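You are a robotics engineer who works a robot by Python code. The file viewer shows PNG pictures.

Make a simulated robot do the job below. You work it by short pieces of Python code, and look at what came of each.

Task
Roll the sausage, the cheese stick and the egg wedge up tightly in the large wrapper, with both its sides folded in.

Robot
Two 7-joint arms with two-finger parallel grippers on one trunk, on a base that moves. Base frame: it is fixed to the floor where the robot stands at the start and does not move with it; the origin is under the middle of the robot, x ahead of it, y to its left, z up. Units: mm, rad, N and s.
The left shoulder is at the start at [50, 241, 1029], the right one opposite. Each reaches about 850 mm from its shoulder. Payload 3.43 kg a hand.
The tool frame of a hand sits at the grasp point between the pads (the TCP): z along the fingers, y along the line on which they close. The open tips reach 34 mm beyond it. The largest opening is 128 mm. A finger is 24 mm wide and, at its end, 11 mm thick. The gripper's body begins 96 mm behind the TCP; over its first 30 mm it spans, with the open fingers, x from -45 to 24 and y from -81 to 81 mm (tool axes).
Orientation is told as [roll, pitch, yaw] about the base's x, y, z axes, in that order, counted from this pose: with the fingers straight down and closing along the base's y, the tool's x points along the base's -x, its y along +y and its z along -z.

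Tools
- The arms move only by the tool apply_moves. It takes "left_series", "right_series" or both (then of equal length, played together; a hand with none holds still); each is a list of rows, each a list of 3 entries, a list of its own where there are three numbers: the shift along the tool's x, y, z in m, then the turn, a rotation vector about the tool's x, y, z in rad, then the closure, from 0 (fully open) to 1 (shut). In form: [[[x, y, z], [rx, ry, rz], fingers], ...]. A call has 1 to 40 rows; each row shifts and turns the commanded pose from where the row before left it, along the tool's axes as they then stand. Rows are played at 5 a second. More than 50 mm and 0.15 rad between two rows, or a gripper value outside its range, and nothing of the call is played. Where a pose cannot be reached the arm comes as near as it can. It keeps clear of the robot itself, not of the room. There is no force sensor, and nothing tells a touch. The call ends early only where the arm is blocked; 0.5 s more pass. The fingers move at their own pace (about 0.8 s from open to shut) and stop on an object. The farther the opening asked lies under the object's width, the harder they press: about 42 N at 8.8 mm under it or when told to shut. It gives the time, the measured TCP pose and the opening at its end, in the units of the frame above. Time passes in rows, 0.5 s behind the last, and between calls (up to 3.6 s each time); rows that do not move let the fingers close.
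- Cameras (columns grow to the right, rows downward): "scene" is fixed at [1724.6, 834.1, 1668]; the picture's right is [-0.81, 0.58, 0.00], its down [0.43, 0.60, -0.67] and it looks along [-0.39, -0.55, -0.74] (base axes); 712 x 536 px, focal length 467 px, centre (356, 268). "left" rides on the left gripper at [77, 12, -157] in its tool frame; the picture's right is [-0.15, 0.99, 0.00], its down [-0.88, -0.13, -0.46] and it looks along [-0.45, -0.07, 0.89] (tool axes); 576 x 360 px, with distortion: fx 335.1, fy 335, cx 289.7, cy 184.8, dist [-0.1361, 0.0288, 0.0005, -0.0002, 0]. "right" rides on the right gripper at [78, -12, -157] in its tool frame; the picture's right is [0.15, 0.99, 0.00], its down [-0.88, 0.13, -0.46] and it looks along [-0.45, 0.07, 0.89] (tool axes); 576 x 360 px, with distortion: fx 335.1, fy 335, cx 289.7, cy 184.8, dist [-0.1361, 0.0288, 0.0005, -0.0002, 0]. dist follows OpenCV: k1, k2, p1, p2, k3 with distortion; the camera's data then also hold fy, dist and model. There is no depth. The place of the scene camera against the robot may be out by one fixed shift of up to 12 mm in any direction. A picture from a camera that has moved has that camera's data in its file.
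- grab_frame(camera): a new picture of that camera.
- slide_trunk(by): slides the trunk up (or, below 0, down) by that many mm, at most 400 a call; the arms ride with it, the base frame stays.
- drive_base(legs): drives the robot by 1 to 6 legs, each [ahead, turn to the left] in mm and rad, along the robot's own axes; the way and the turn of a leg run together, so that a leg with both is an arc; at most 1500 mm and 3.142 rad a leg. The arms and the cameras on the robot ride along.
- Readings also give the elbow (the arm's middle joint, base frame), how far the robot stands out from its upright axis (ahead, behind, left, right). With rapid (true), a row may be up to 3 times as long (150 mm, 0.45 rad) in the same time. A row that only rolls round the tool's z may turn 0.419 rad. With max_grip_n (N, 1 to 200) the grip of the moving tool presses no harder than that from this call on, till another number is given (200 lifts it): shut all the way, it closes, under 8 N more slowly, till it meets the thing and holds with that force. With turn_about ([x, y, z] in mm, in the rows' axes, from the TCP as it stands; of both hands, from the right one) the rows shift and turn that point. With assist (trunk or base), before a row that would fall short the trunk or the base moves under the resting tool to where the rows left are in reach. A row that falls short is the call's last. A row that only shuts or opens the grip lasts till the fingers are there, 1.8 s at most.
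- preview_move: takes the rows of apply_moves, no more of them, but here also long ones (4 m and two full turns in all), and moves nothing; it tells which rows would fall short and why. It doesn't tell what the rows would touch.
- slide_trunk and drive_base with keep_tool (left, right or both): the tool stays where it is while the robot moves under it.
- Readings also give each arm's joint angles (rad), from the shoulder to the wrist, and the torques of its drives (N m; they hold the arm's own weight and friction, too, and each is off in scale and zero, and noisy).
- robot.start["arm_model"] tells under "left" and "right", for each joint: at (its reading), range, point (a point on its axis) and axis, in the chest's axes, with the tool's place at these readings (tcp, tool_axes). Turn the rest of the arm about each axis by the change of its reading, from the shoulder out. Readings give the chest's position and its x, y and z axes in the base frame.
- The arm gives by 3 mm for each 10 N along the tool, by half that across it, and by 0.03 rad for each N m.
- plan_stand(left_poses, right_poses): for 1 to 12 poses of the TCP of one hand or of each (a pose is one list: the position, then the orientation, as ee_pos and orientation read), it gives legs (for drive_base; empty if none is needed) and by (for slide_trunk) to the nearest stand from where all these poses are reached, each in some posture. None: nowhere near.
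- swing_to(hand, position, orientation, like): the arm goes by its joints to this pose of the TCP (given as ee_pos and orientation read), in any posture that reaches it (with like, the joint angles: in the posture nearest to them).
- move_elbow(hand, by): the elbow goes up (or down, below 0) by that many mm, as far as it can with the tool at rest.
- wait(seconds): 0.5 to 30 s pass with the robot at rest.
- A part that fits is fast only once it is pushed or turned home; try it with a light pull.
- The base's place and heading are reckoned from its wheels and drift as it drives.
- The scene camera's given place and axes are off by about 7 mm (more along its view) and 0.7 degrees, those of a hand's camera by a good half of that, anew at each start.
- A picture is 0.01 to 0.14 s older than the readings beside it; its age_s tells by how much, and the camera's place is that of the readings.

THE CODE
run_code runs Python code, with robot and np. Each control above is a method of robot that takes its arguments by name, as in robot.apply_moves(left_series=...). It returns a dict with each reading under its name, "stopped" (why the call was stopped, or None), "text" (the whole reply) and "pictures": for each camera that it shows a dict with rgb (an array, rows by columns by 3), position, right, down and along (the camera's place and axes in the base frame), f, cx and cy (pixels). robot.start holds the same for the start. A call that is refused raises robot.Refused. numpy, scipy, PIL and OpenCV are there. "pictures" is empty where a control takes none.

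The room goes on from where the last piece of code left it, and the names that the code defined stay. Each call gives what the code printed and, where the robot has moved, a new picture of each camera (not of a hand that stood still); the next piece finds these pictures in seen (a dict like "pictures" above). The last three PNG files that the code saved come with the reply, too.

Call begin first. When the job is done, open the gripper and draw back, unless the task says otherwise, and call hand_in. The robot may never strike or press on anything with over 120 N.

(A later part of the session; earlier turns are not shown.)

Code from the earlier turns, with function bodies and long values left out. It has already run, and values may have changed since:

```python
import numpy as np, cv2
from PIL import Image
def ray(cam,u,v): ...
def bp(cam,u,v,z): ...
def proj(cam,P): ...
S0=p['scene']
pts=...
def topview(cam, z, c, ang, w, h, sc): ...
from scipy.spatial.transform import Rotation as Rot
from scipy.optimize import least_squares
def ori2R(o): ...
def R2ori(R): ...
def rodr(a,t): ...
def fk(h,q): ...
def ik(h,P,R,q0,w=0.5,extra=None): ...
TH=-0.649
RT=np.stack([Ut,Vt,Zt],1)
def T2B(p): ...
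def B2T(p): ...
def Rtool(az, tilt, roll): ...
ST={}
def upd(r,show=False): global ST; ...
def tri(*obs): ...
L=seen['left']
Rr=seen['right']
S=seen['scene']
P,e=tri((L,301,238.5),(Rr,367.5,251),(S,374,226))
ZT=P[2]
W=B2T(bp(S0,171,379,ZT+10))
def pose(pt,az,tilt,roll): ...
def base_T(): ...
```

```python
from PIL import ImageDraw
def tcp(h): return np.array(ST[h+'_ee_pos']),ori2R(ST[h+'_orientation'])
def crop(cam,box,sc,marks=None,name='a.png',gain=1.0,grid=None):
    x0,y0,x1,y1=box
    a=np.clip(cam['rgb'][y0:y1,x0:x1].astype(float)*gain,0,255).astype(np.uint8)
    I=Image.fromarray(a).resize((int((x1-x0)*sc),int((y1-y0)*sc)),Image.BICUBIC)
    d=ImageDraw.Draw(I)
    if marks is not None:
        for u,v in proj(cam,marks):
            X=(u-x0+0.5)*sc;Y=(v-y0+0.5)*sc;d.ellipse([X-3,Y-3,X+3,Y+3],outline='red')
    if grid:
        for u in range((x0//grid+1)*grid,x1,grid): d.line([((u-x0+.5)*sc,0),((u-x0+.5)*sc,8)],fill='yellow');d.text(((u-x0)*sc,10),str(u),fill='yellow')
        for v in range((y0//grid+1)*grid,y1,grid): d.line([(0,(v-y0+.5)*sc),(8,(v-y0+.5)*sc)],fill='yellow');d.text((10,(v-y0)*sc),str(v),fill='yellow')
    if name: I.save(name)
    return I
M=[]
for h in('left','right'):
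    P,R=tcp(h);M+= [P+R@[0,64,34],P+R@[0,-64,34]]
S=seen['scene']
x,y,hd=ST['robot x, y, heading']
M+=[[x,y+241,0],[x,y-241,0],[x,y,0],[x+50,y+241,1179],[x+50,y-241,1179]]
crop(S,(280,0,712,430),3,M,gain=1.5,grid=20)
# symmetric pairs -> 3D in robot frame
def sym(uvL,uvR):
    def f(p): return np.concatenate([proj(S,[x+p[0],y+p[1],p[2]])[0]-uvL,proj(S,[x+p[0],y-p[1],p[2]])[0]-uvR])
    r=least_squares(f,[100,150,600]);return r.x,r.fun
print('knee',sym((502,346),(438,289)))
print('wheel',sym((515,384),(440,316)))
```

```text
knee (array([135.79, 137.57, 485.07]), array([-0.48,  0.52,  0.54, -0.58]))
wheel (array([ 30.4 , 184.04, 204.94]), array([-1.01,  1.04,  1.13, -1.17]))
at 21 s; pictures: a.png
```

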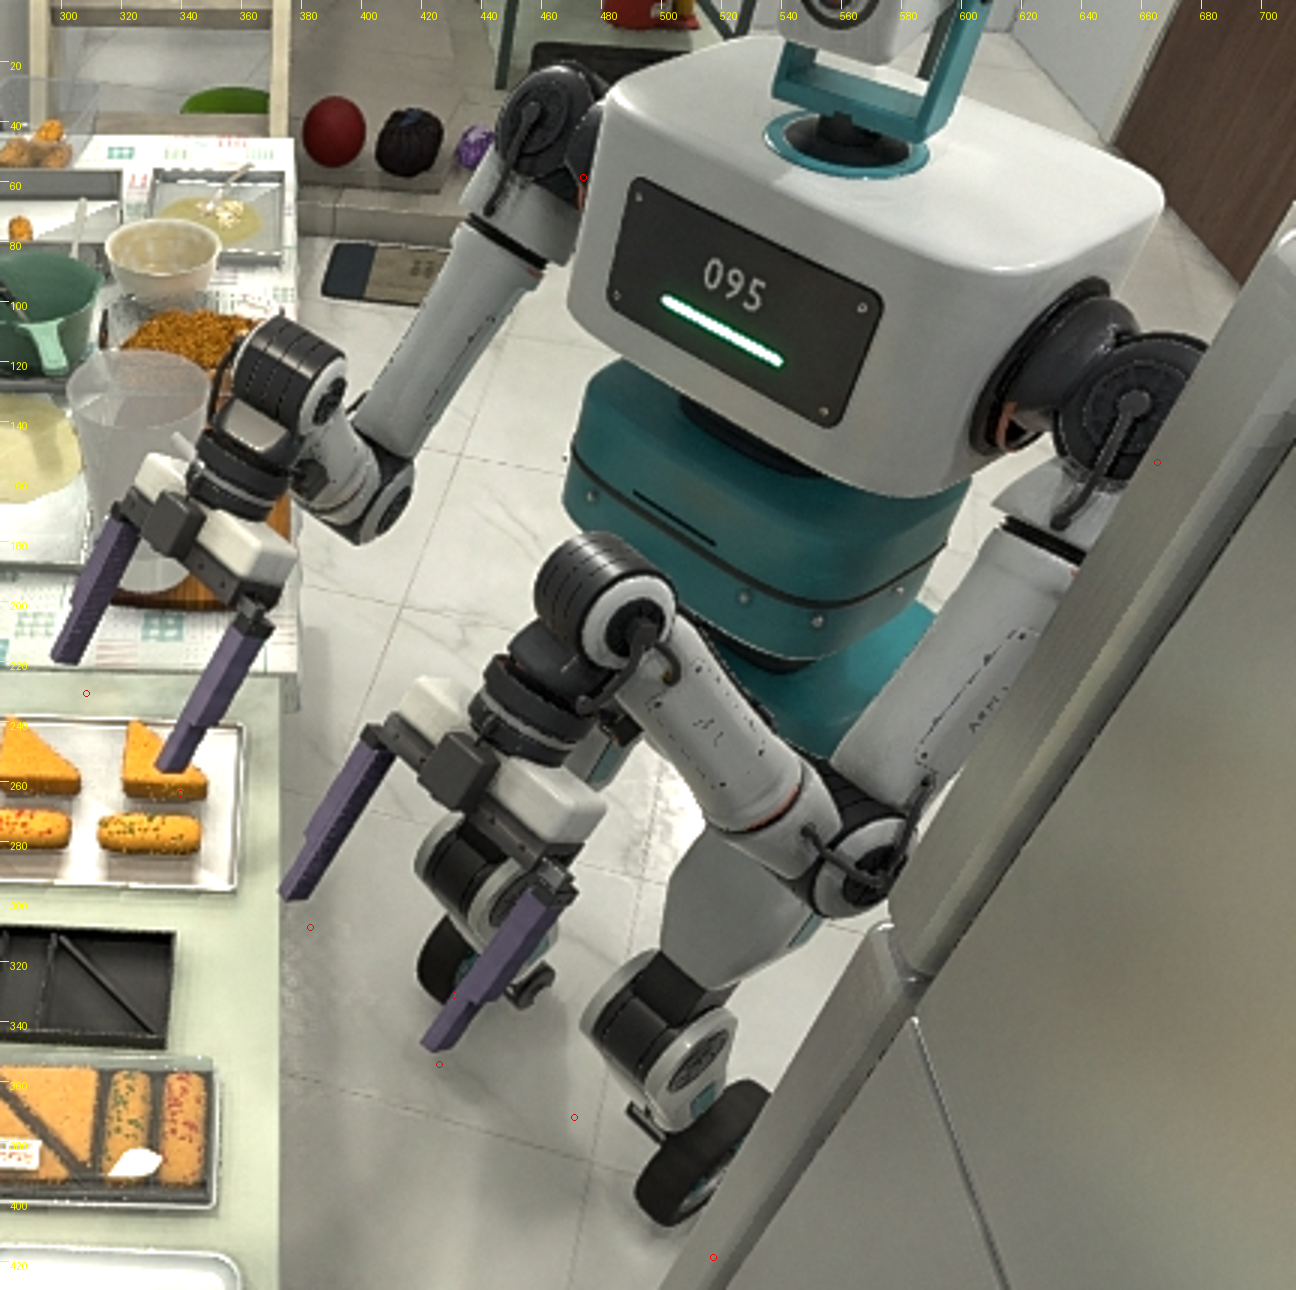

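```python
from scipy.spatial.transform import Slerp
GR={'left':0.,'right':0.}
def gap2c(g): return float(np.clip(1-g/128.,0,1))
def rows_from(P,R,wps,g0,step=20,astep=0.1):
    # wps: list of (P,R,g[,n]) in base frame
    rows=[]
    for w in wps:
        P1=P if w[0] is None else np.array(w[0],float);R1=R if w[1] is None else w[1];g1=g0 if w[2] is None else w[2]
        rv=Rot.from_matrix(R.T@R1).as_rotvec()
        n=max(1,int(np.ceil(np.linalg.norm(P1-P)/step-1e-6)),int(np.ceil(np.linalg.norm(rv)/astep-1e-6)))
        if len(w)>3: n=max(w[3],int(np.ceil(np.linalg.norm(P1-P)/49)),int(np.ceil(np.linalg.norm(rv)/0.148)))
        Rc=R.copy();dR=Rot.from_rotvec(rv/n).as_matrix()
        for i in range(n):
            rows.append([(Rc.T@(P1-P)/n/1000).tolist(),(rv/n).tolist(),float(g0+(g1-g0)*(i+1)/n)]);Rc=Rc@dR
        P,R,g0=P1,R1,g1
    return rows,(P,R,g0)
CMD={}
def mv(left=None,right=None,step=20,astep=0.1,usecmd=False,preview=False,quiet=False,**kw):
    ser={};end={}
    for h,w in(('left',left),('right',right)):
        if w is None: continue
        P,R=CMD[h] if (usecmd and h in CMD) else tcp(h)
        ser[h],end[h]=rows_from(P,R,w,GR[h],step,astep)
    n=max(len(v) for v in ser.values())
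    for h in ser: ser[h]+=[[[0,0,0],[0,0,0],end[h][2]]]*(n-len(ser[h]))
    if preview:
        r=robot.preview_move(**{h+'_series':v[:40] for h,v in ser.items()});print(n,r['text']);return r
    for i in range(0,n,40):
        r=upd(robot.apply_moves(**{h+'_series':v[i:i+40] for h,v in ser.items()},**kw))
        bad=[l for l in r['text'].split('\n') if 'reach' in l or 'block' in l or 'short' in l]
        if bad or r['stopped']:
            print('!!',bad,r['stopped'])
            for h in ser: CMD[h]=tcp(h)
            break
    else:
        for h in ser: CMD[h]=end[h][:2]
    for h in ser:
        GR[h]=end[h][2]
        P,R=tcp(h)
        if not quiet: print(h,'T',B2T(P),'err',B2T(P-end[h][0]),'aerr',B2T(Rot.from_matrix(R@end[h][1].T).as_rotvec()*57.3),'gap',ST[h+'_finger_gap'],'q',np.array(ST[h+'_joint angles']),'cz',ST['chest position'][2])
    return r
upd(robot.slide_trunk(by=30))
mv(left=[(tcp('left')[0]+[0,0,110],None,None)],right=[(tcp('right')[0]+[0,0,110],None,None)])
print(ST['left_elbow'],ST['right_elbow'],ST['stands out'])
upd(robot.move_elbow(hand='left',by=-80));upd(robot.move_elbow(hand='right',by=-80))
print(ST['left_elbow'],ST['right_elbow'],ST['stands out'])
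```

```text
STOPPED: stopped in row 6 (left hand): the arm was blocked; the commanded pose is now the measured one
!! ['stopped in row 6 (left hand): the arm was blocked; the commanded pose is now the measured one'] stopped in row 6 (left hand): the arm was blocked; the commanded pose is now the measured one
left T [ 776.72 1183.33 1070.2 ] err [ -0.5   -3.14 -25.8 ] aerr [0.04 0.1  0.18] gap 128.0 q [ 0.99  0.34 -0.66  1.95  0.56 -2.01  0.82] cz 1209.2
right T [ 946.36  963.7  1072.8 ] err [ -0.58  -0.56 -23.8 ] aerr [ 0.07 -0.17 -0.15] gap 127.7 q [ 1.01  0.36 -0.67  1.95  0.58 -2.01  0.83] cz 1209.2
[1102.1, 666.8, 1061.1] [1106.0, -1.6, 1065.2] [569.0, 280.0, 402.0, 406.0]
[1102.1, 665.9, 1060.6] [1105.2, -4.0, 1064.8] [569.0, 280.0, 402.0, 406.0]
at 25 s; pictures: scene, right, left
```

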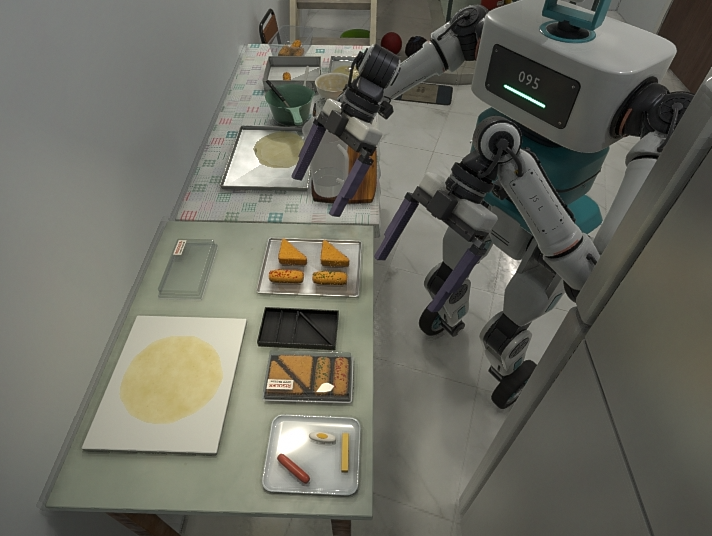

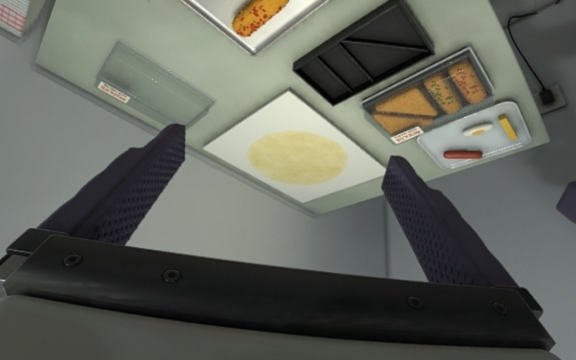

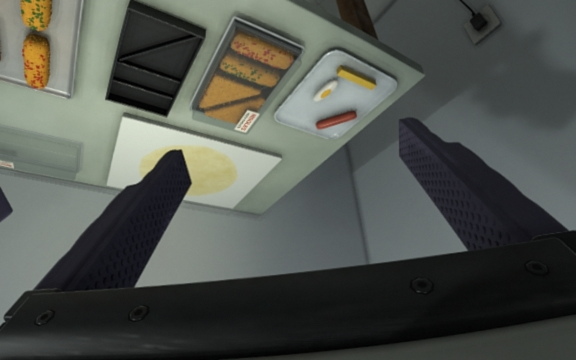

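```python
upd(robot.drive_base(legs=[[-170,0]]));print(base_T())
hd=ST['robot x, y, heading'][2]
mv(left=[(tcp('left')[0]+[0,0,20],Rtool(hd,1.15,0),None)],right=[(tcp('right')[0]+[0,0,20],Rtool(hd,1.15,0),None)])
print(ST['left_elbow'],ST['right_elbow'],ST['stands out'])
upd(robot.move_elbow(hand='left',by=-120));upd(robot.move_elbow(hand='right',by=-120))
print(ST['left_elbow'],ST['right_elbow'],ST['stands out'],ST['left_joint angles'])
def grab(c): return upd(robot.grab_frame(camera=c))['pictures'][c]
S=grab('scene')
Image.fromarray(np.hstack([S0['rgb'][90:230,270:400],S['rgb'][90:230,270:400]])).resize((1040,560),Image.BICUBIC).save('a.png')
```

```text
[299.98 644.8   37.3 ]
left T [ 642.43 1080.57 1091.3 ] err [0.27 0.96 1.7 ] aerr [-0.01  0.13 -0.02] gap 128.0 q [ 0.83  0.54 -0.87  2.27  0.08 -1.66  0.99] cz 1207.6
right T [ 813.31  859.13 1093.  ] err [ 1.68 -0.23 -0.6 ] aerr [-0.24  0.39 -0.01] gap 127.7 q [ 0.85  0.56 -0.87  2.27  0.11 -1.65  1.  ] cz 1207.6
[884.1, 722.0, 1034.9] [886.3, -58.8, 1036.1] [577.0, 280.0, 459.0, 463.0]
[808.6, 551.1, 931.5] [822.6, 95.1, 935.2] [577.0, 280.0, 294.0, 301.0] [0.398, -0.058, -0.374, 2.267, -0.295, -1.566, 0.244]
at 32 s; pictures: scene, right, left, a.png
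```

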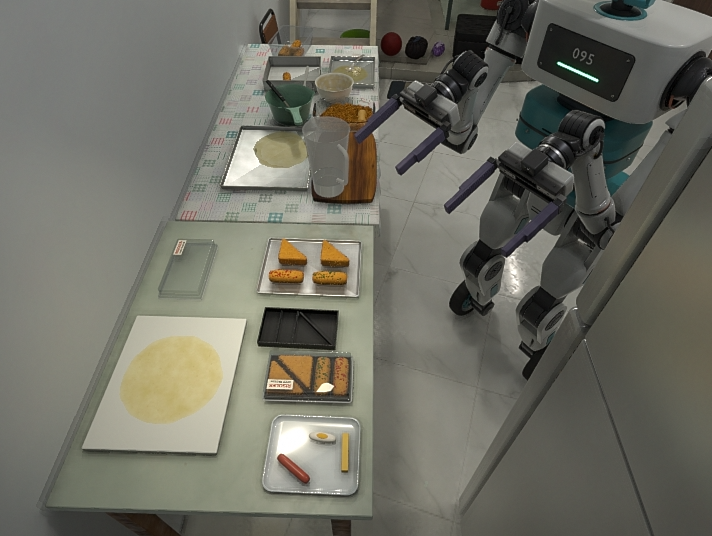

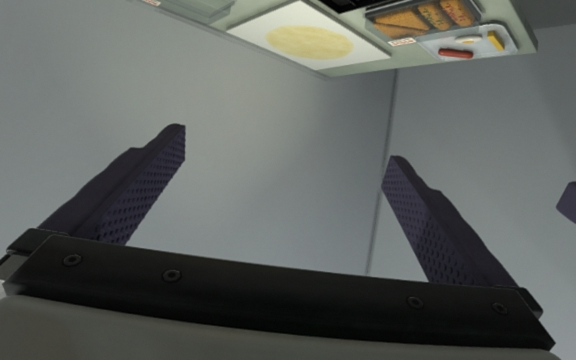

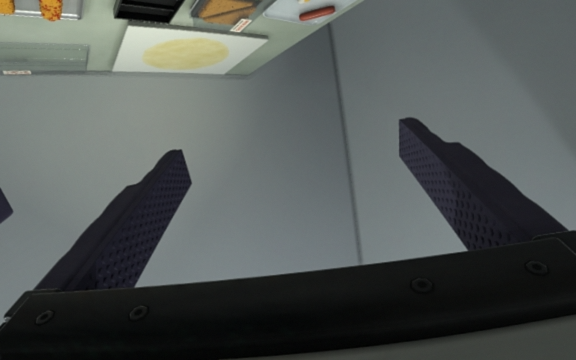

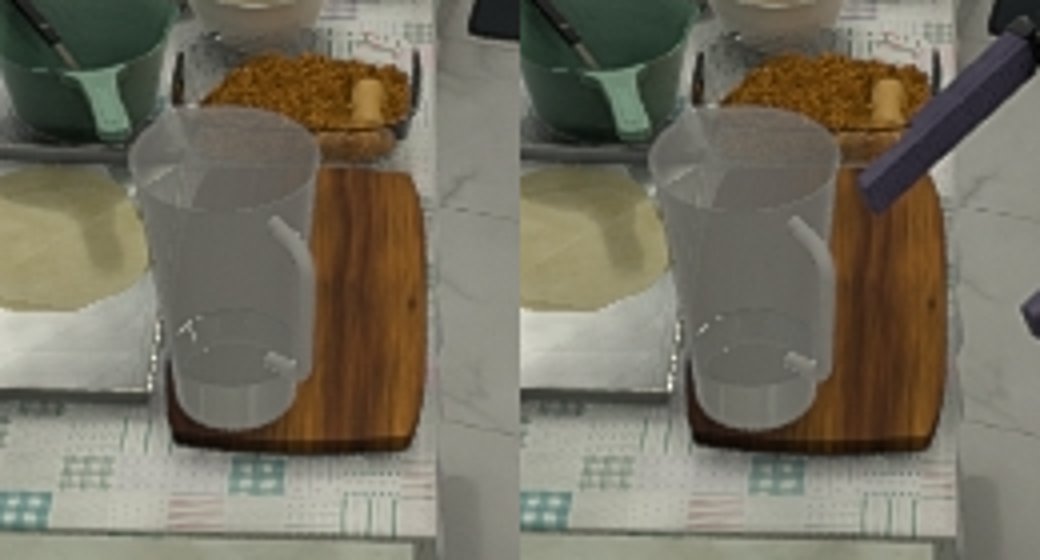

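```python
upd(robot.drive_base(legs=[[0,np.radians(-60-37.3)],[-175,0]]));b=base_T();print(b)
tgt=np.array([578,935.]);d=tgt-b[:2];a=np.degrees(np.arctan2(d[1],d[0]));print(a,np.linalg.norm(d))
upd(robot.drive_base(legs=[[0,np.radians(a-b[2])],[200,0]]));print(base_T(),ST['stands out'])
```

```text
[211.53 795.48 -61.19]
20.843097820358825 392.1328515108668
[395.86 877.45  23.32] [578.0, 280.0, 295.0, 301.0]
at 43 s; pictures: scene, right, left
```

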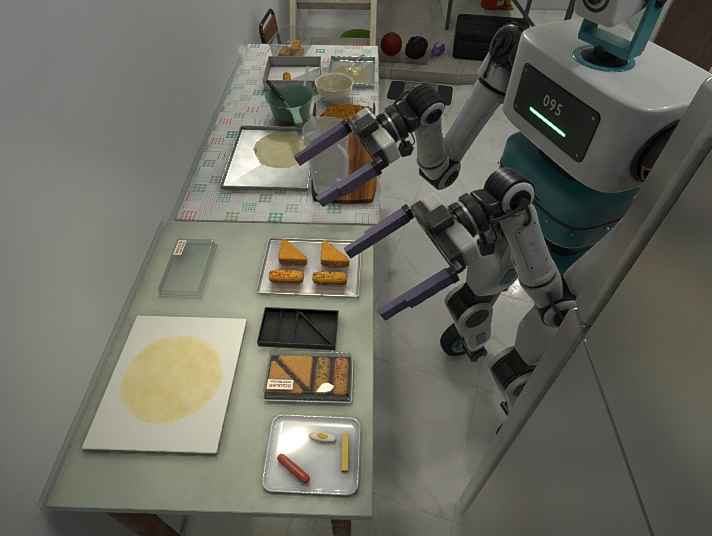

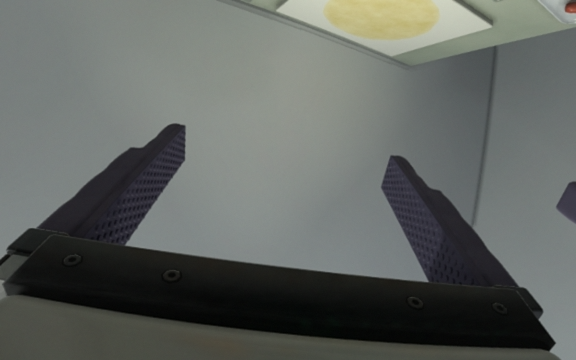

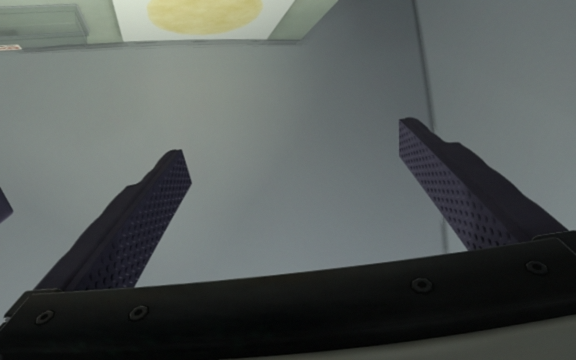

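```python
S=seen['scene']
M=[]
for h in('left','right'):
    P,R=tcp(h);M+= [P+R@[0,68,34],P+R@[0,-68,34]]
obs=[(382,315),(347,251),(319,201),(297,160)]
for m,o in zip(M,obs): print(B2T(m),B2T(bp(S,*o,m[2]))-B2T(m))
crop(S,(280,100,640,400),3,M,gain=1.5,grid=20)
print(B2T(ST['left_elbow']),B2T(ST['right_elbow']))
```

```text
[ 842.97 1291.52 1077.07] [ -2.06 -20.98   0.  ]
[ 896.4  1166.46 1076.9 ] [  4.85 -34.17   0.  ]
[ 952.04 1033.91 1078.94] [  9.31 -34.47   0.  ]
[1005.42  908.83 1079.17] [ 14.19 -44.34   0.  ]
[ 483.11 1148.61  929.1 ] [672.26 733.17 937.2 ]
at 43 s; pictures: a.png
```

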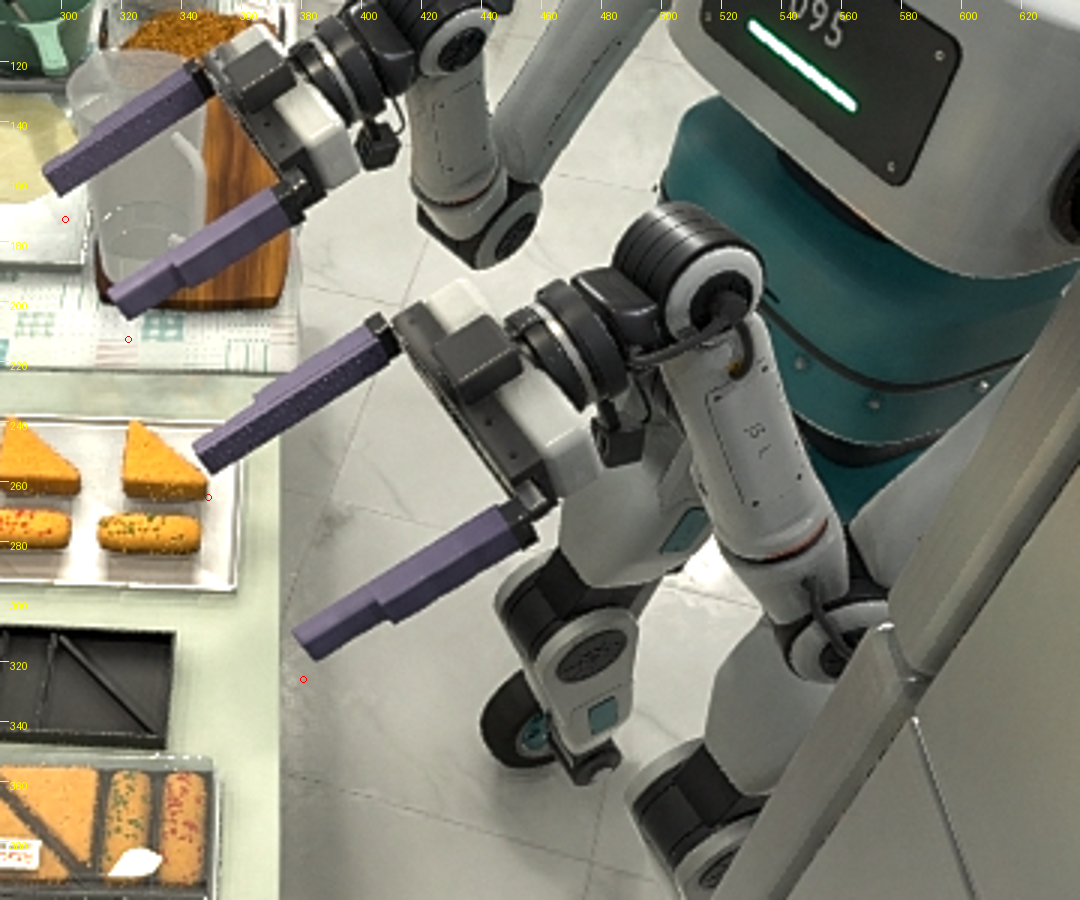

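```python
upd(robot.drive_base(legs=[[0,np.radians(-5)],[195,0]]));print(base_T(),ST['stands out'])
```

```text
[588.05 935.01  17.99] [577.0, 280.0, 295.0, 302.0]
at 45 s; pictures: scene, right, left
```

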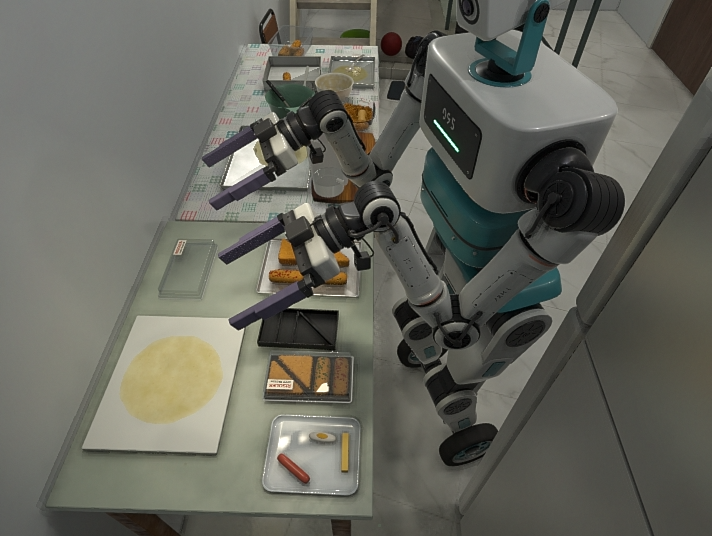

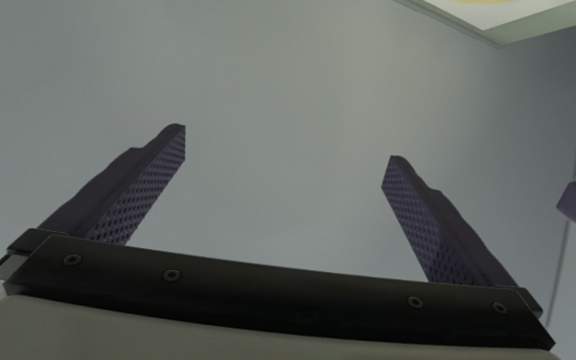

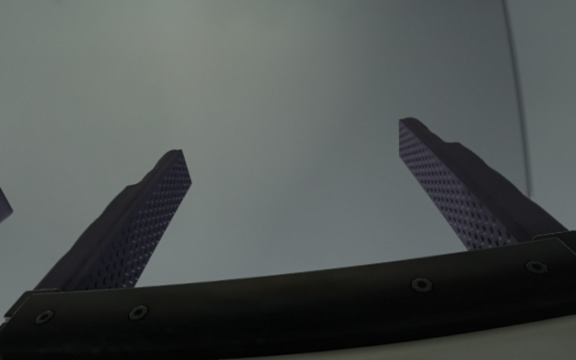

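```python
upd(robot.drive_base(legs=[[0,np.radians(6)],[40,0]]));print(base_T())
upd(robot.drive_base(legs=[[0,np.radians(-28)]]));print(base_T(),B2T(ST['right_elbow']))
```

```text
STOPPED: stopped in leg 2: the robot was blocked (the scanner: something stands in the base's way); the commanded pose is now the measured one
[614.12 950.27  23.95]
[616.07 952.    -4.58] [789.61 694.29 935.7 ]
at 51 s; pictures: scene, right, left
```

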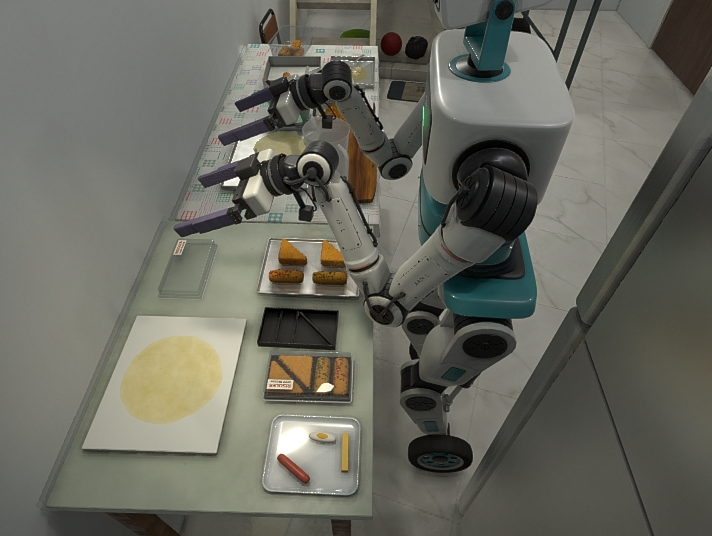

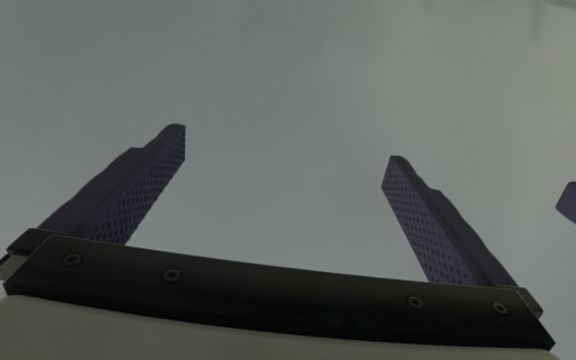

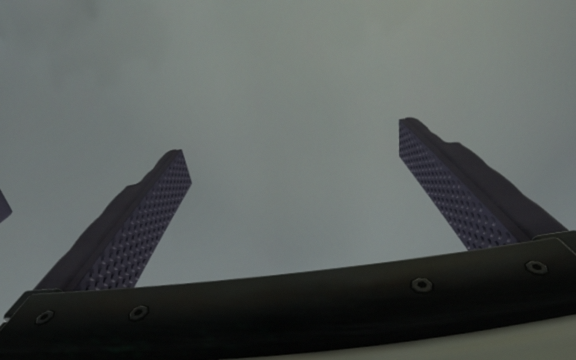

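```python
upd(robot.drive_base(legs=[[0,np.radians(-28)]]));print(base_T(),B2T(ST['right_elbow']))
print(B2T(tcp('left')[0]),B2T(tcp('right')[0]))
```

```text
[615.56 947.22 -32.95] [651.79 642.83 932.8 ]
[1143.61  772.68 1088.7 ] [ 992.83  538.43 1091.9 ]
at 53 s; pictures: scene, right, left
```

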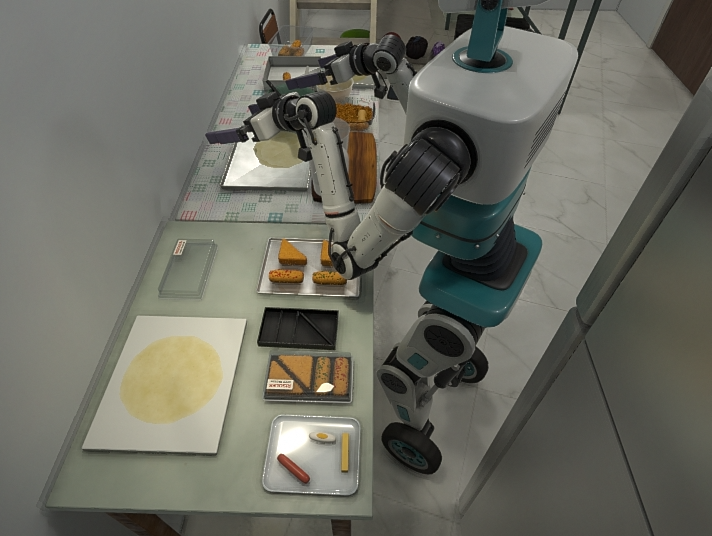

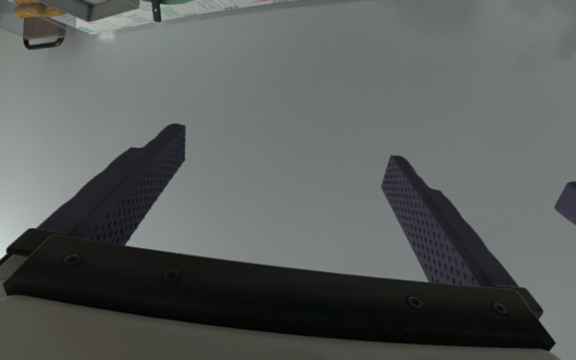

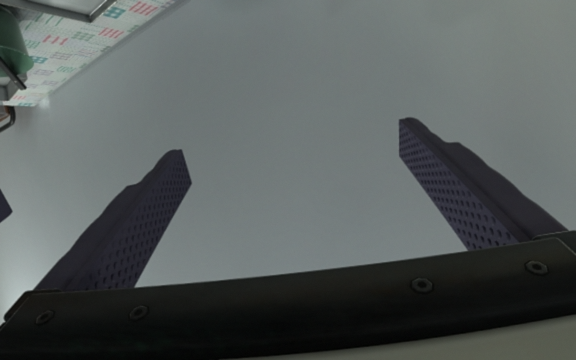

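```python
def RTt(az=0,tilt=0,roll=0): return Rtool(TH+np.radians(az),np.radians(tilt),np.radians(roll))
hd=ST['robot x, y, heading'][2]
Pr=tcp('right')[0]+Rot.from_euler('z',hd).apply([0,-80,130])
mv(right=[(Pr,Rtool(hd,1.4,0),None)])
print(B2T(ST['right_elbow']))
w=[(T2B([1260,1000,1060]),RTt(-10,45),None),(T2B([1210,1240,960]),RTt(0,0),None)]
mv(left=w,step=35,preview=True)
```

```text
right T [ 949.01  473.93 1223.6 ] err [-0.32  2.63  1.7 ] aerr [ 0.03  0.12 -0.28] gap 127.7 q [ 0.64  0.11 -0.15  2.38 -0.02 -1.62  0.18] cz 1209.4
[676.17 585.39 971.7 ]
17 every row is in reach
at 56 s; pictures: scene, right
```

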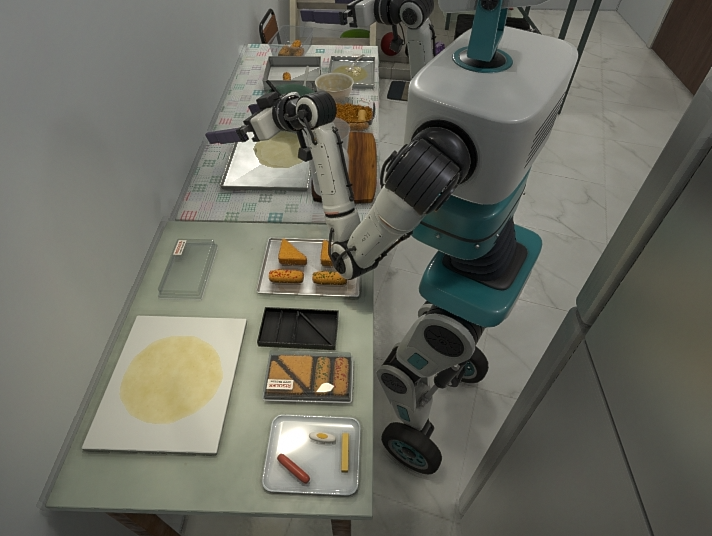

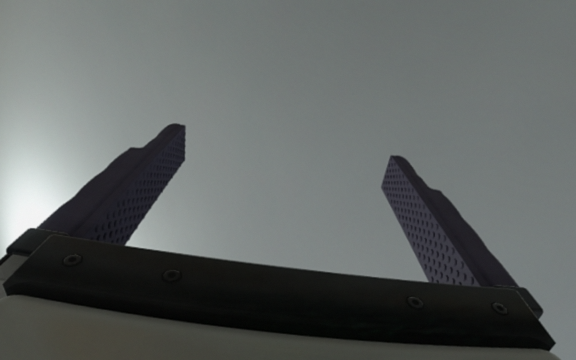

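```python
mv(left=w,step=35);print(B2T(ST['left_elbow']))
V=[grab('left')];S=grab('scene')
crop(V[0],(0,0,576,360),2.4,grid=20)
```

```text
left T [1211.1  1239.98  960.7 ] err [ 1.1  -0.02  0.7 ] aerr [-0.11  0.06 -0.06] gap 128.0 q [ 1.23  0.06  1.3   1.67 -1.24 -1.88 -1.06] cz 1210.4
[1051.63  994.86 1111.9 ]
at 60 s; pictures: scene, left, a.png
```

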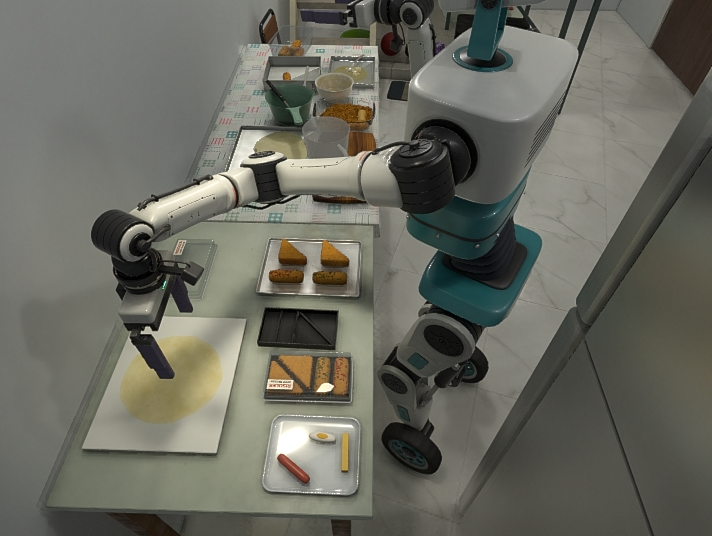

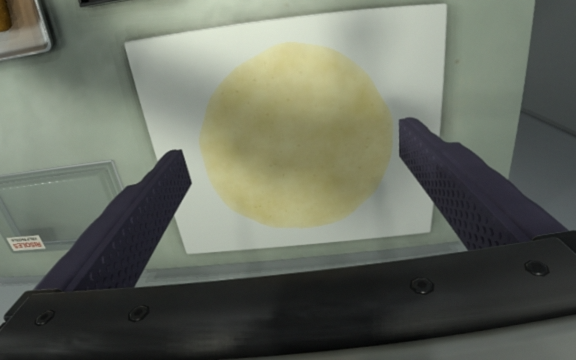

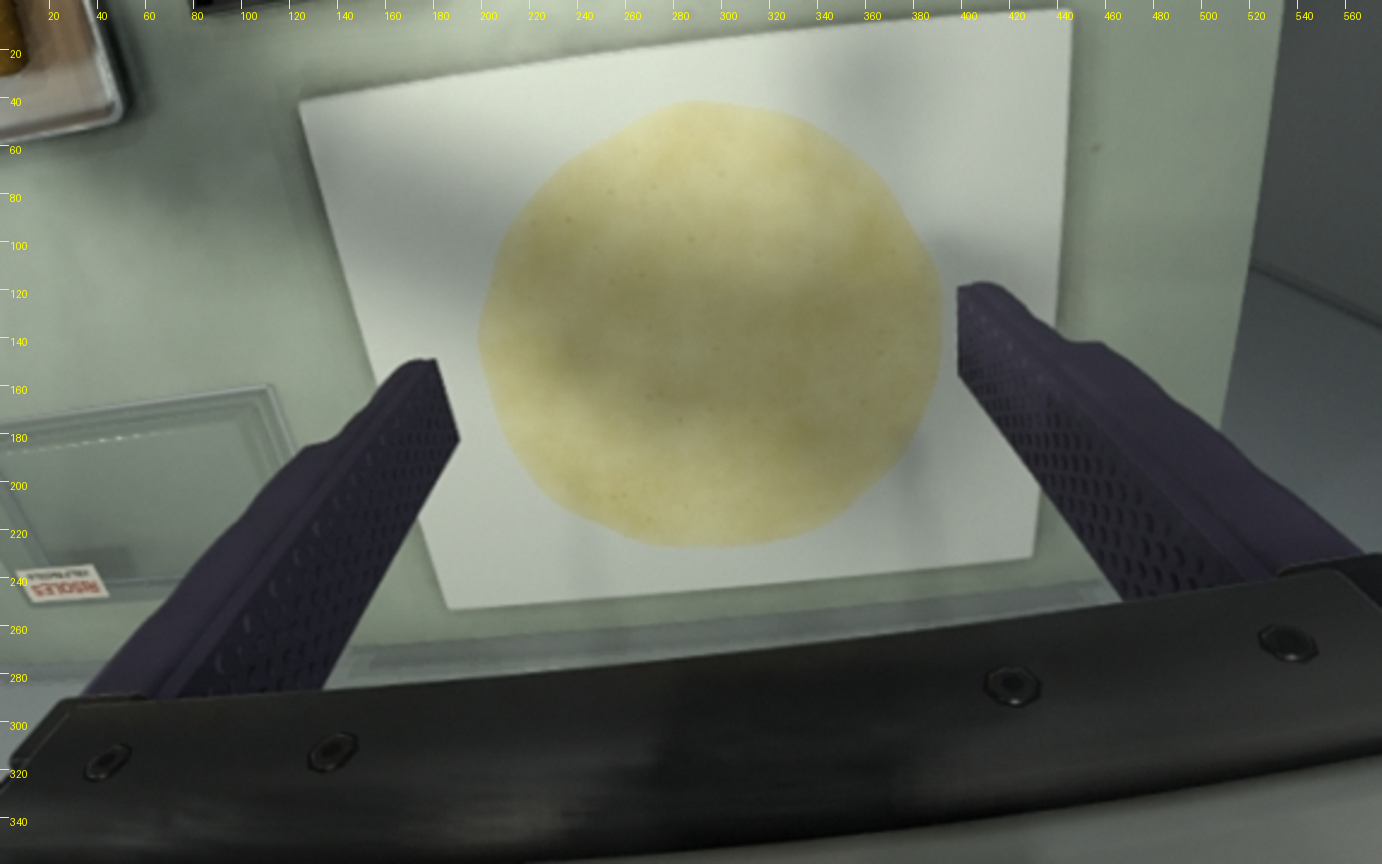

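```python
def snap(h='left'):
    c=dict(grab(h));c['tcp']=tcp(h);return c
V=[snap()]
views=[([1235,1290,970],(0,0,50)),([1250,1290,960],(0,0,100)),([1240,1230,930],(0,0,40)),([1235,1215,970],(0,0,-50)),([1250,1215,960],(0,0,-95))]
for p_,o in views:
    mv(left=[(T2B(p_),RTt(*o),None)],step=35,astep=0.14);V.append(snap());print(B2T(ST['left_elbow']))
Image.fromarray(np.vstack([np.hstack([V[i]['rgb'],V[i+1]['rgb']]) for i in (0,2,4)])).save('a.png')
```

```text
left T [1234.21 1289.77  971.4 ] err [-0.79 -0.23  1.4 ] aerr [-0.15  0.09  0.15] gap 128.0 q [ 1.41  0.21  1.42  1.48 -1.4  -1.74 -1.96] cz 1207.4
[1079.81 1037.45 1160.5 ]
left T [1249.54 1290.73  957.9 ] err [-0.46  0.73 -2.1 ] aerr [ 0.34 -0.06 -0.27] gap 128.0 q [ 1.34  0.24  1.4   1.41 -1.31 -1.75 -2.78] cz 1209.5
[1083.57 1045.07 1145.6 ]
left T [1240.22 1228.56  931.1 ] err [ 0.22 -1.44  1.1 ] aerr [ 0.07 -0.36  0.07] gap 128.0 q [ 1.36  0.04  1.5   1.54 -1.36 -1.64 -1.69] cz 1209.5
[1058.22  989.31 1148.8 ]
left T [1235.49 1216.43  969.5 ] err [ 0.49  1.43 -0.5 ] aerr [0.17 0.38 0.31] gap 128.0 q [ 1.47  0.    1.48  1.58 -1.48 -1.66 -0.12] cz 1209.7
[1055.93  976.28 1178.2 ]
left T [1249.37 1213.53  959.4 ] err [-0.63 -1.47 -0.6 ] aerr [-0.19  0.16 -0.23] gap 128.0 q [ 1.48  0.03  1.52  1.51 -1.48 -1.62  0.7 ] cz 1209.9
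[1064.51  982.67 1183.2 ]
at 70 s; pictures: scene, left, a.png
```

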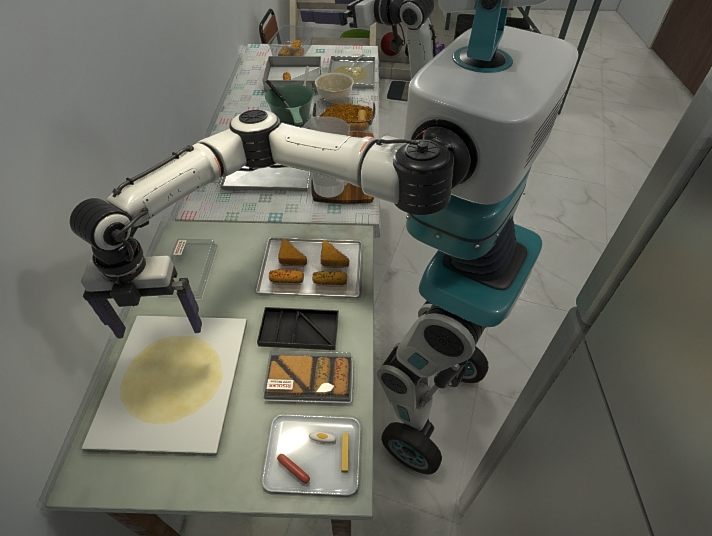

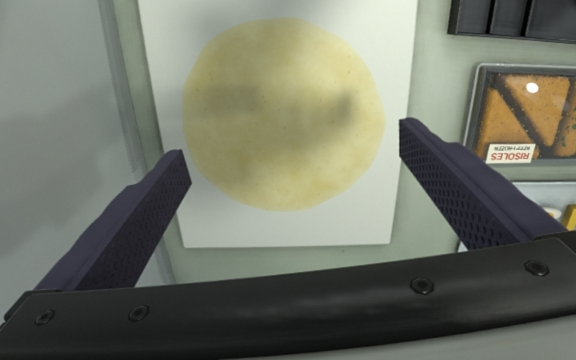

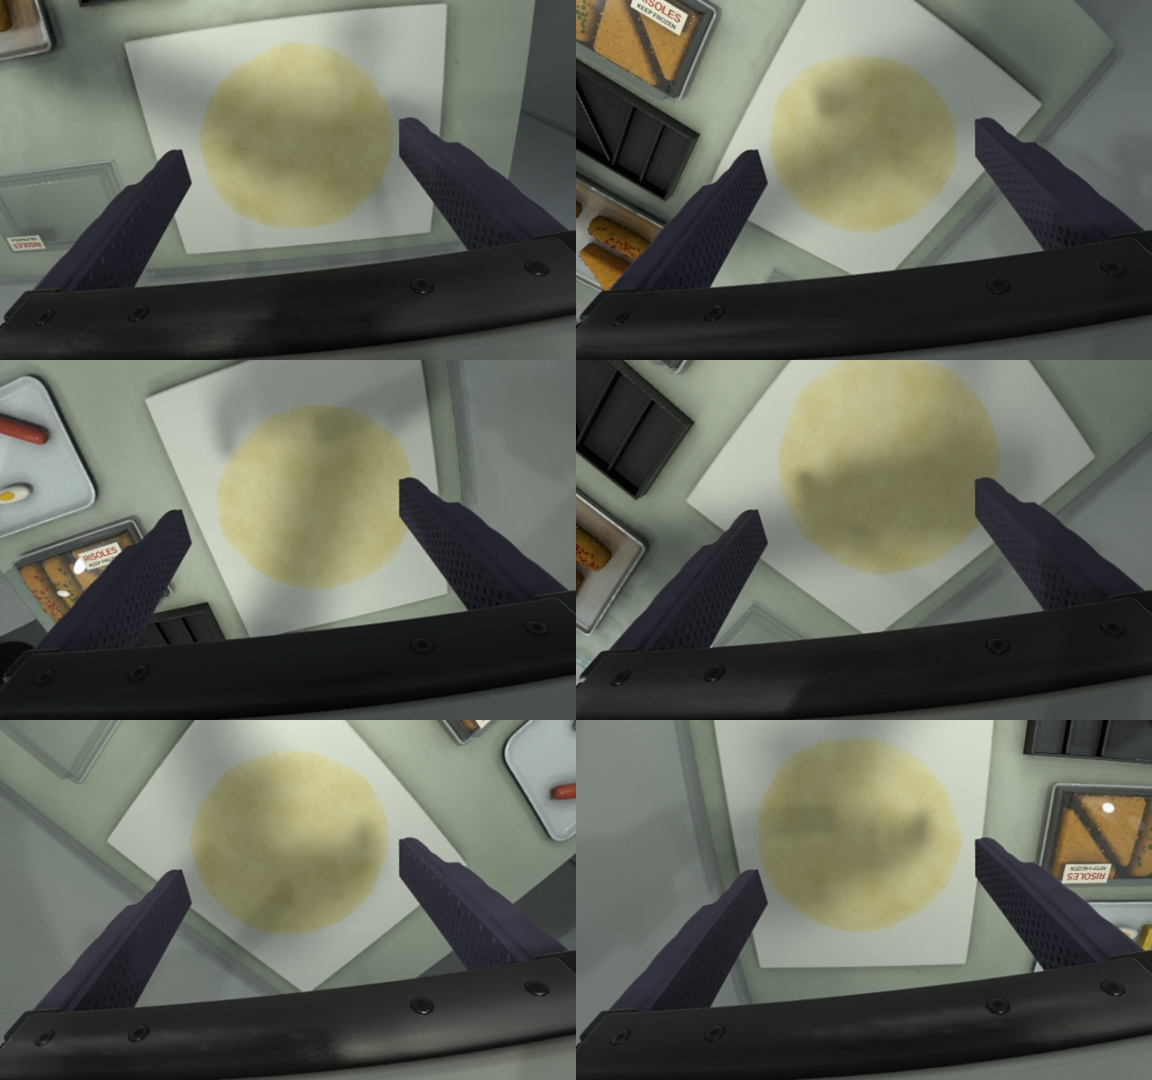

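```python
def ymask(rgb,thr=None):
    f=cv2.GaussianBlur(rgb.astype(np.float32),(0,0),0.8)
    return ((f[...,0]+f[...,1])/2-f[...,2])/(f.sum(2)/3+5)
def outline(cam,seed,thr=0.17):
    from skimage import measure
def rays(cam,uv):
    uv=np.array(uv,float).reshape(-1,1,2)
    K=np.array([[cam['f'],0,cam['cx']],[0,cam.get('fy',cam['f']),cam['cy']],[0,0,1]])
    xy=cv2.undistortPointsIter(uv,K,np.array(cam.get('dist',np.zeros(5)),float),None,None,(3,30,1e-8))[:,0]
    return xy[:,:1]*cam['right']+xy[:,1:]*cam['down']+cam['along']
def bps(cam,uv,z):
    d=rays(cam,uv);return cam['position']+d*((z-cam['position'][2])/d[:,2:])
def wr_outline(cam,c,z,rmin=70,rmax=130,n=72):
    m=ymask(cam['rgb']);lum=cam['rgb'].mean(2).astype(np.float32);out=[]
    rr=np.arange(rmin,rmax,0.25)
    for th in np.arange(n)*2*np.pi/n:
        P=np.stack([c[0]+rr*np.cos(th),c[1]+rr*np.sin(th),rr*0+z],1)@RT.T
        uv=proj(cam,P).astype(np.float32)
        a=cv2.remap(m,uv[None,:,0],uv[None,:,1],cv2.INTER_LINEAR)[0];l=cv2.remap(lum,uv[None,:,0],uv[None,:,1],cv2.INTER_LINEAR)[0]
        g=a[:-16]-a[16:];i=np.argmax(g)
        if g[i]<0.12 or l[max(0,i-6):i+22].min()<75: continue
        mid=(a[i]+a[i+16])/2;seg=a[i:i+17];j=np.argmax(seg<mid)
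        out.append(uv[i+j])
    return np.array(out)
OL=[wr_outline(c,(1258,1258),795) for c in V];print([len(o) for o in OL])
cor=[{'nr':(124,42),'nl':(446,3.5),'fr':(186.5,253.5),'fl':(430,232)},{'fl':(465,104)},{'nl':(146,39),'fr':(447,234)},{'nr':(111,141),'fl':(518,97)},{'fr':(107,120),'fl':(305,272)},{'fl':(184,247),'nl':(390,244)}]
def fix(cam,x):
    c=dict(cam);M=np.stack([cam['right'],cam['down'],cam['along']],1)
    U_,_,W_=np.linalg.svd(M);M=U_@W_
    c['position']=cam['position']+M@x[:3];M=M@Rot.from_rotvec(x[3:6]).as_matrix()
    c['right'],c['down'],c['along']=M.T;return c
def board(x):
    cu,cv,a,hu,hv,z=x;c,s=np.cos(a),np.sin(a)
    return {k:T2B([cu+c*su*hu-s*sv*hv,cv+s*su*hu+c*sv*hv,z]) for k,(su,sv) in dict(nr=(-1,-1),nl=(-1,1),fr=(1,-1),fl=(1,1)).items()}
NF=10
def rad(th,f): return f[0]+sum(f[2*k-1]*np.cos(k*th)+f[2*k]*np.sin(k*th) for k in range(1,NF+1))
def res(x):
    B=board(x[6:12]);r=[x[:3]/4,x[3:6]/0.007]
    for i,(c,co,ol) in enumerate(zip(V,cor,OL)):
        c=fix(fix(c,x[:6]),x[33+6*i:39+6*i])
        for k,uv in co.items(): r.append((proj(c,B[k])[0]-uv)/0.7)
        q=bps(c,ol,x[11]+1)@RT-[1258,1258,0];r.append((np.hypot(q[:,0],q[:,1])-rad(np.arctan2(q[:,1],q[:,0]),x[12:33]))/0.8)
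        r.append(x[33+6*i:36+6*i]/0.6);r.append(x[36+6*i:39+6*i]/0.002)
    return np.concatenate(r)
x0=np.zeros(33+6*len(V));x0[6:13]=[1258,1258,0,127,155,795,102]
sol=least_squares(res,x0,loss='soft_l1',x_scale='jac');x=sol.x
sd=np.sqrt(np.diag(np.linalg.inv(sol.jac.T@sol.jac)))
print(x[:3],np.degrees(x[3:6]),x[6:12],np.degrees(x[8]),x[12:17],np.std(sol.fun));print(sd[:3],np.degrees(sd[3:6]),sd[6:12])
HE=x[:6].copy();BD=x[6:12].copy()
c=fix(V[0],HE);P,R=c['tcp']
for uv in [(181,149),(190.5,182),(399,119),(399,156)]:
    o,d=ray(c,*uv);o=R.T@(o-P);d=R.T@d;print('tip at z=34:',o+d*(34-o[2])/d[2],'at |y|=64',o+d*(64*np.sign(uv[0]-290)-o[1])/d[1])
```

```text
[72, 64, 61, 58, 68, 68]
[0.62 9.03 1.77] [-0.06 -0.18 -0.26] [1259.   1238.92   -0.03  118.36  142.37  811.56] -1.9991517682246447 [ 94.79   1.06 -18.9   -0.19  -0.77] 0.6014313969099244
[1.24 3.79 4.52] [0.17 0.25 0.43] [ 0.63  0.62  0.01  2.93  3.51 10.16]
tip at z=34: [  4.41 -66.62  34.  ] at |y|=64 [  6.54 -64.    27.54]
tip at z=34: [-19.08 -66.97  34.  ] at |y|=64 [-15.78 -64.    26.7 ]
tip at z=34: [ 4.3  69.28 34.  ] at |y|=64 [10.28 64.   15.95]
tip at z=34: [-20.09  69.12  34.  ] at |y|=64 [-12.08  64.    16.43]
at 70 s; pictures: none, as the robot has not moved
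```

```python
views=[([1250,1300,930],(90,30,0)),([1250,1210,925],(-90,30,180)),([1220,1240,1030],(0,0,-95)),([1230,1240,930],(0,25,-90)),([1200,1240,890],(0,0,-60))]
views=[([1250,1290,920],RTt(90,35,0)),([1250,1210,930],RTt(90,-35,0)),([1220,1260,1030],RTt(90,0,0)),([1240,1260,930],RTt(0,30,-90)),([1220,1260,900],RTt(60,0,0))]
for p_,R_ in views:
    mv(left=[(T2B(p_),R_,None)],step=35,astep=0.14);V.append(snap());print(B2T(ST['left_elbow']))
Image.fromarray(np.vstack([np.hstack([V[i]['rgb'],V[i+1]['rgb']]) for i in (5,7,9)])).save('a.png')
```

```text
left T [1250.32 1291.69  919.6 ] err [ 0.32  1.69 -0.4 ] aerr [-0.05 -0.52 -0.35] gap 128.0 q [ 1.14 -0.1   1.36  1.51 -1.57 -1.26  0.84] cz 1209.9
[1023.16  962.72 1085.6 ]
left T [1252.03 1209.52  930.2 ] err [ 2.03 -0.48  0.2 ] aerr [-0.01  0.23  0.48] gap 128.0 q [ 1.6   0.44  1.9   1.24 -1.43 -1.8   0.5 ] cz 1209.6
[1097.45 1102.55 1210.5 ]
left T [1217.31 1259.75 1031.2 ] err [-2.69 -0.25  1.2 ] aerr [ 0.17 -0.23  0.18] gap 128.0 q [ 1.66  0.09  1.46  1.59 -1.66 -1.67  0.45] cz 1205.9
[1069.33 1000.64 1236.2 ]
left T [1240.63 1260.12  927.9 ] err [ 0.63  0.12 -2.1 ] aerr [-0.17  0.26 -0.39] gap 128.0 q [ 1.51 -0.01  1.77  1.97 -0.91 -1.35  0.05] cz 1205.9
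[1058.76  973.54 1187.1 ]
left T [1220.97 1260.39  901.2 ] err [0.97 0.39 1.2 ] aerr [-0.06 -0.1  -0.01] gap 128.0 q [ 1.4   0.09  1.64  1.57 -1.4  -1.52 -0.05] cz 1209.3
[1067.63 1002.23 1157.4 ]
at 78 s; pictures: scene, left, a.png
```

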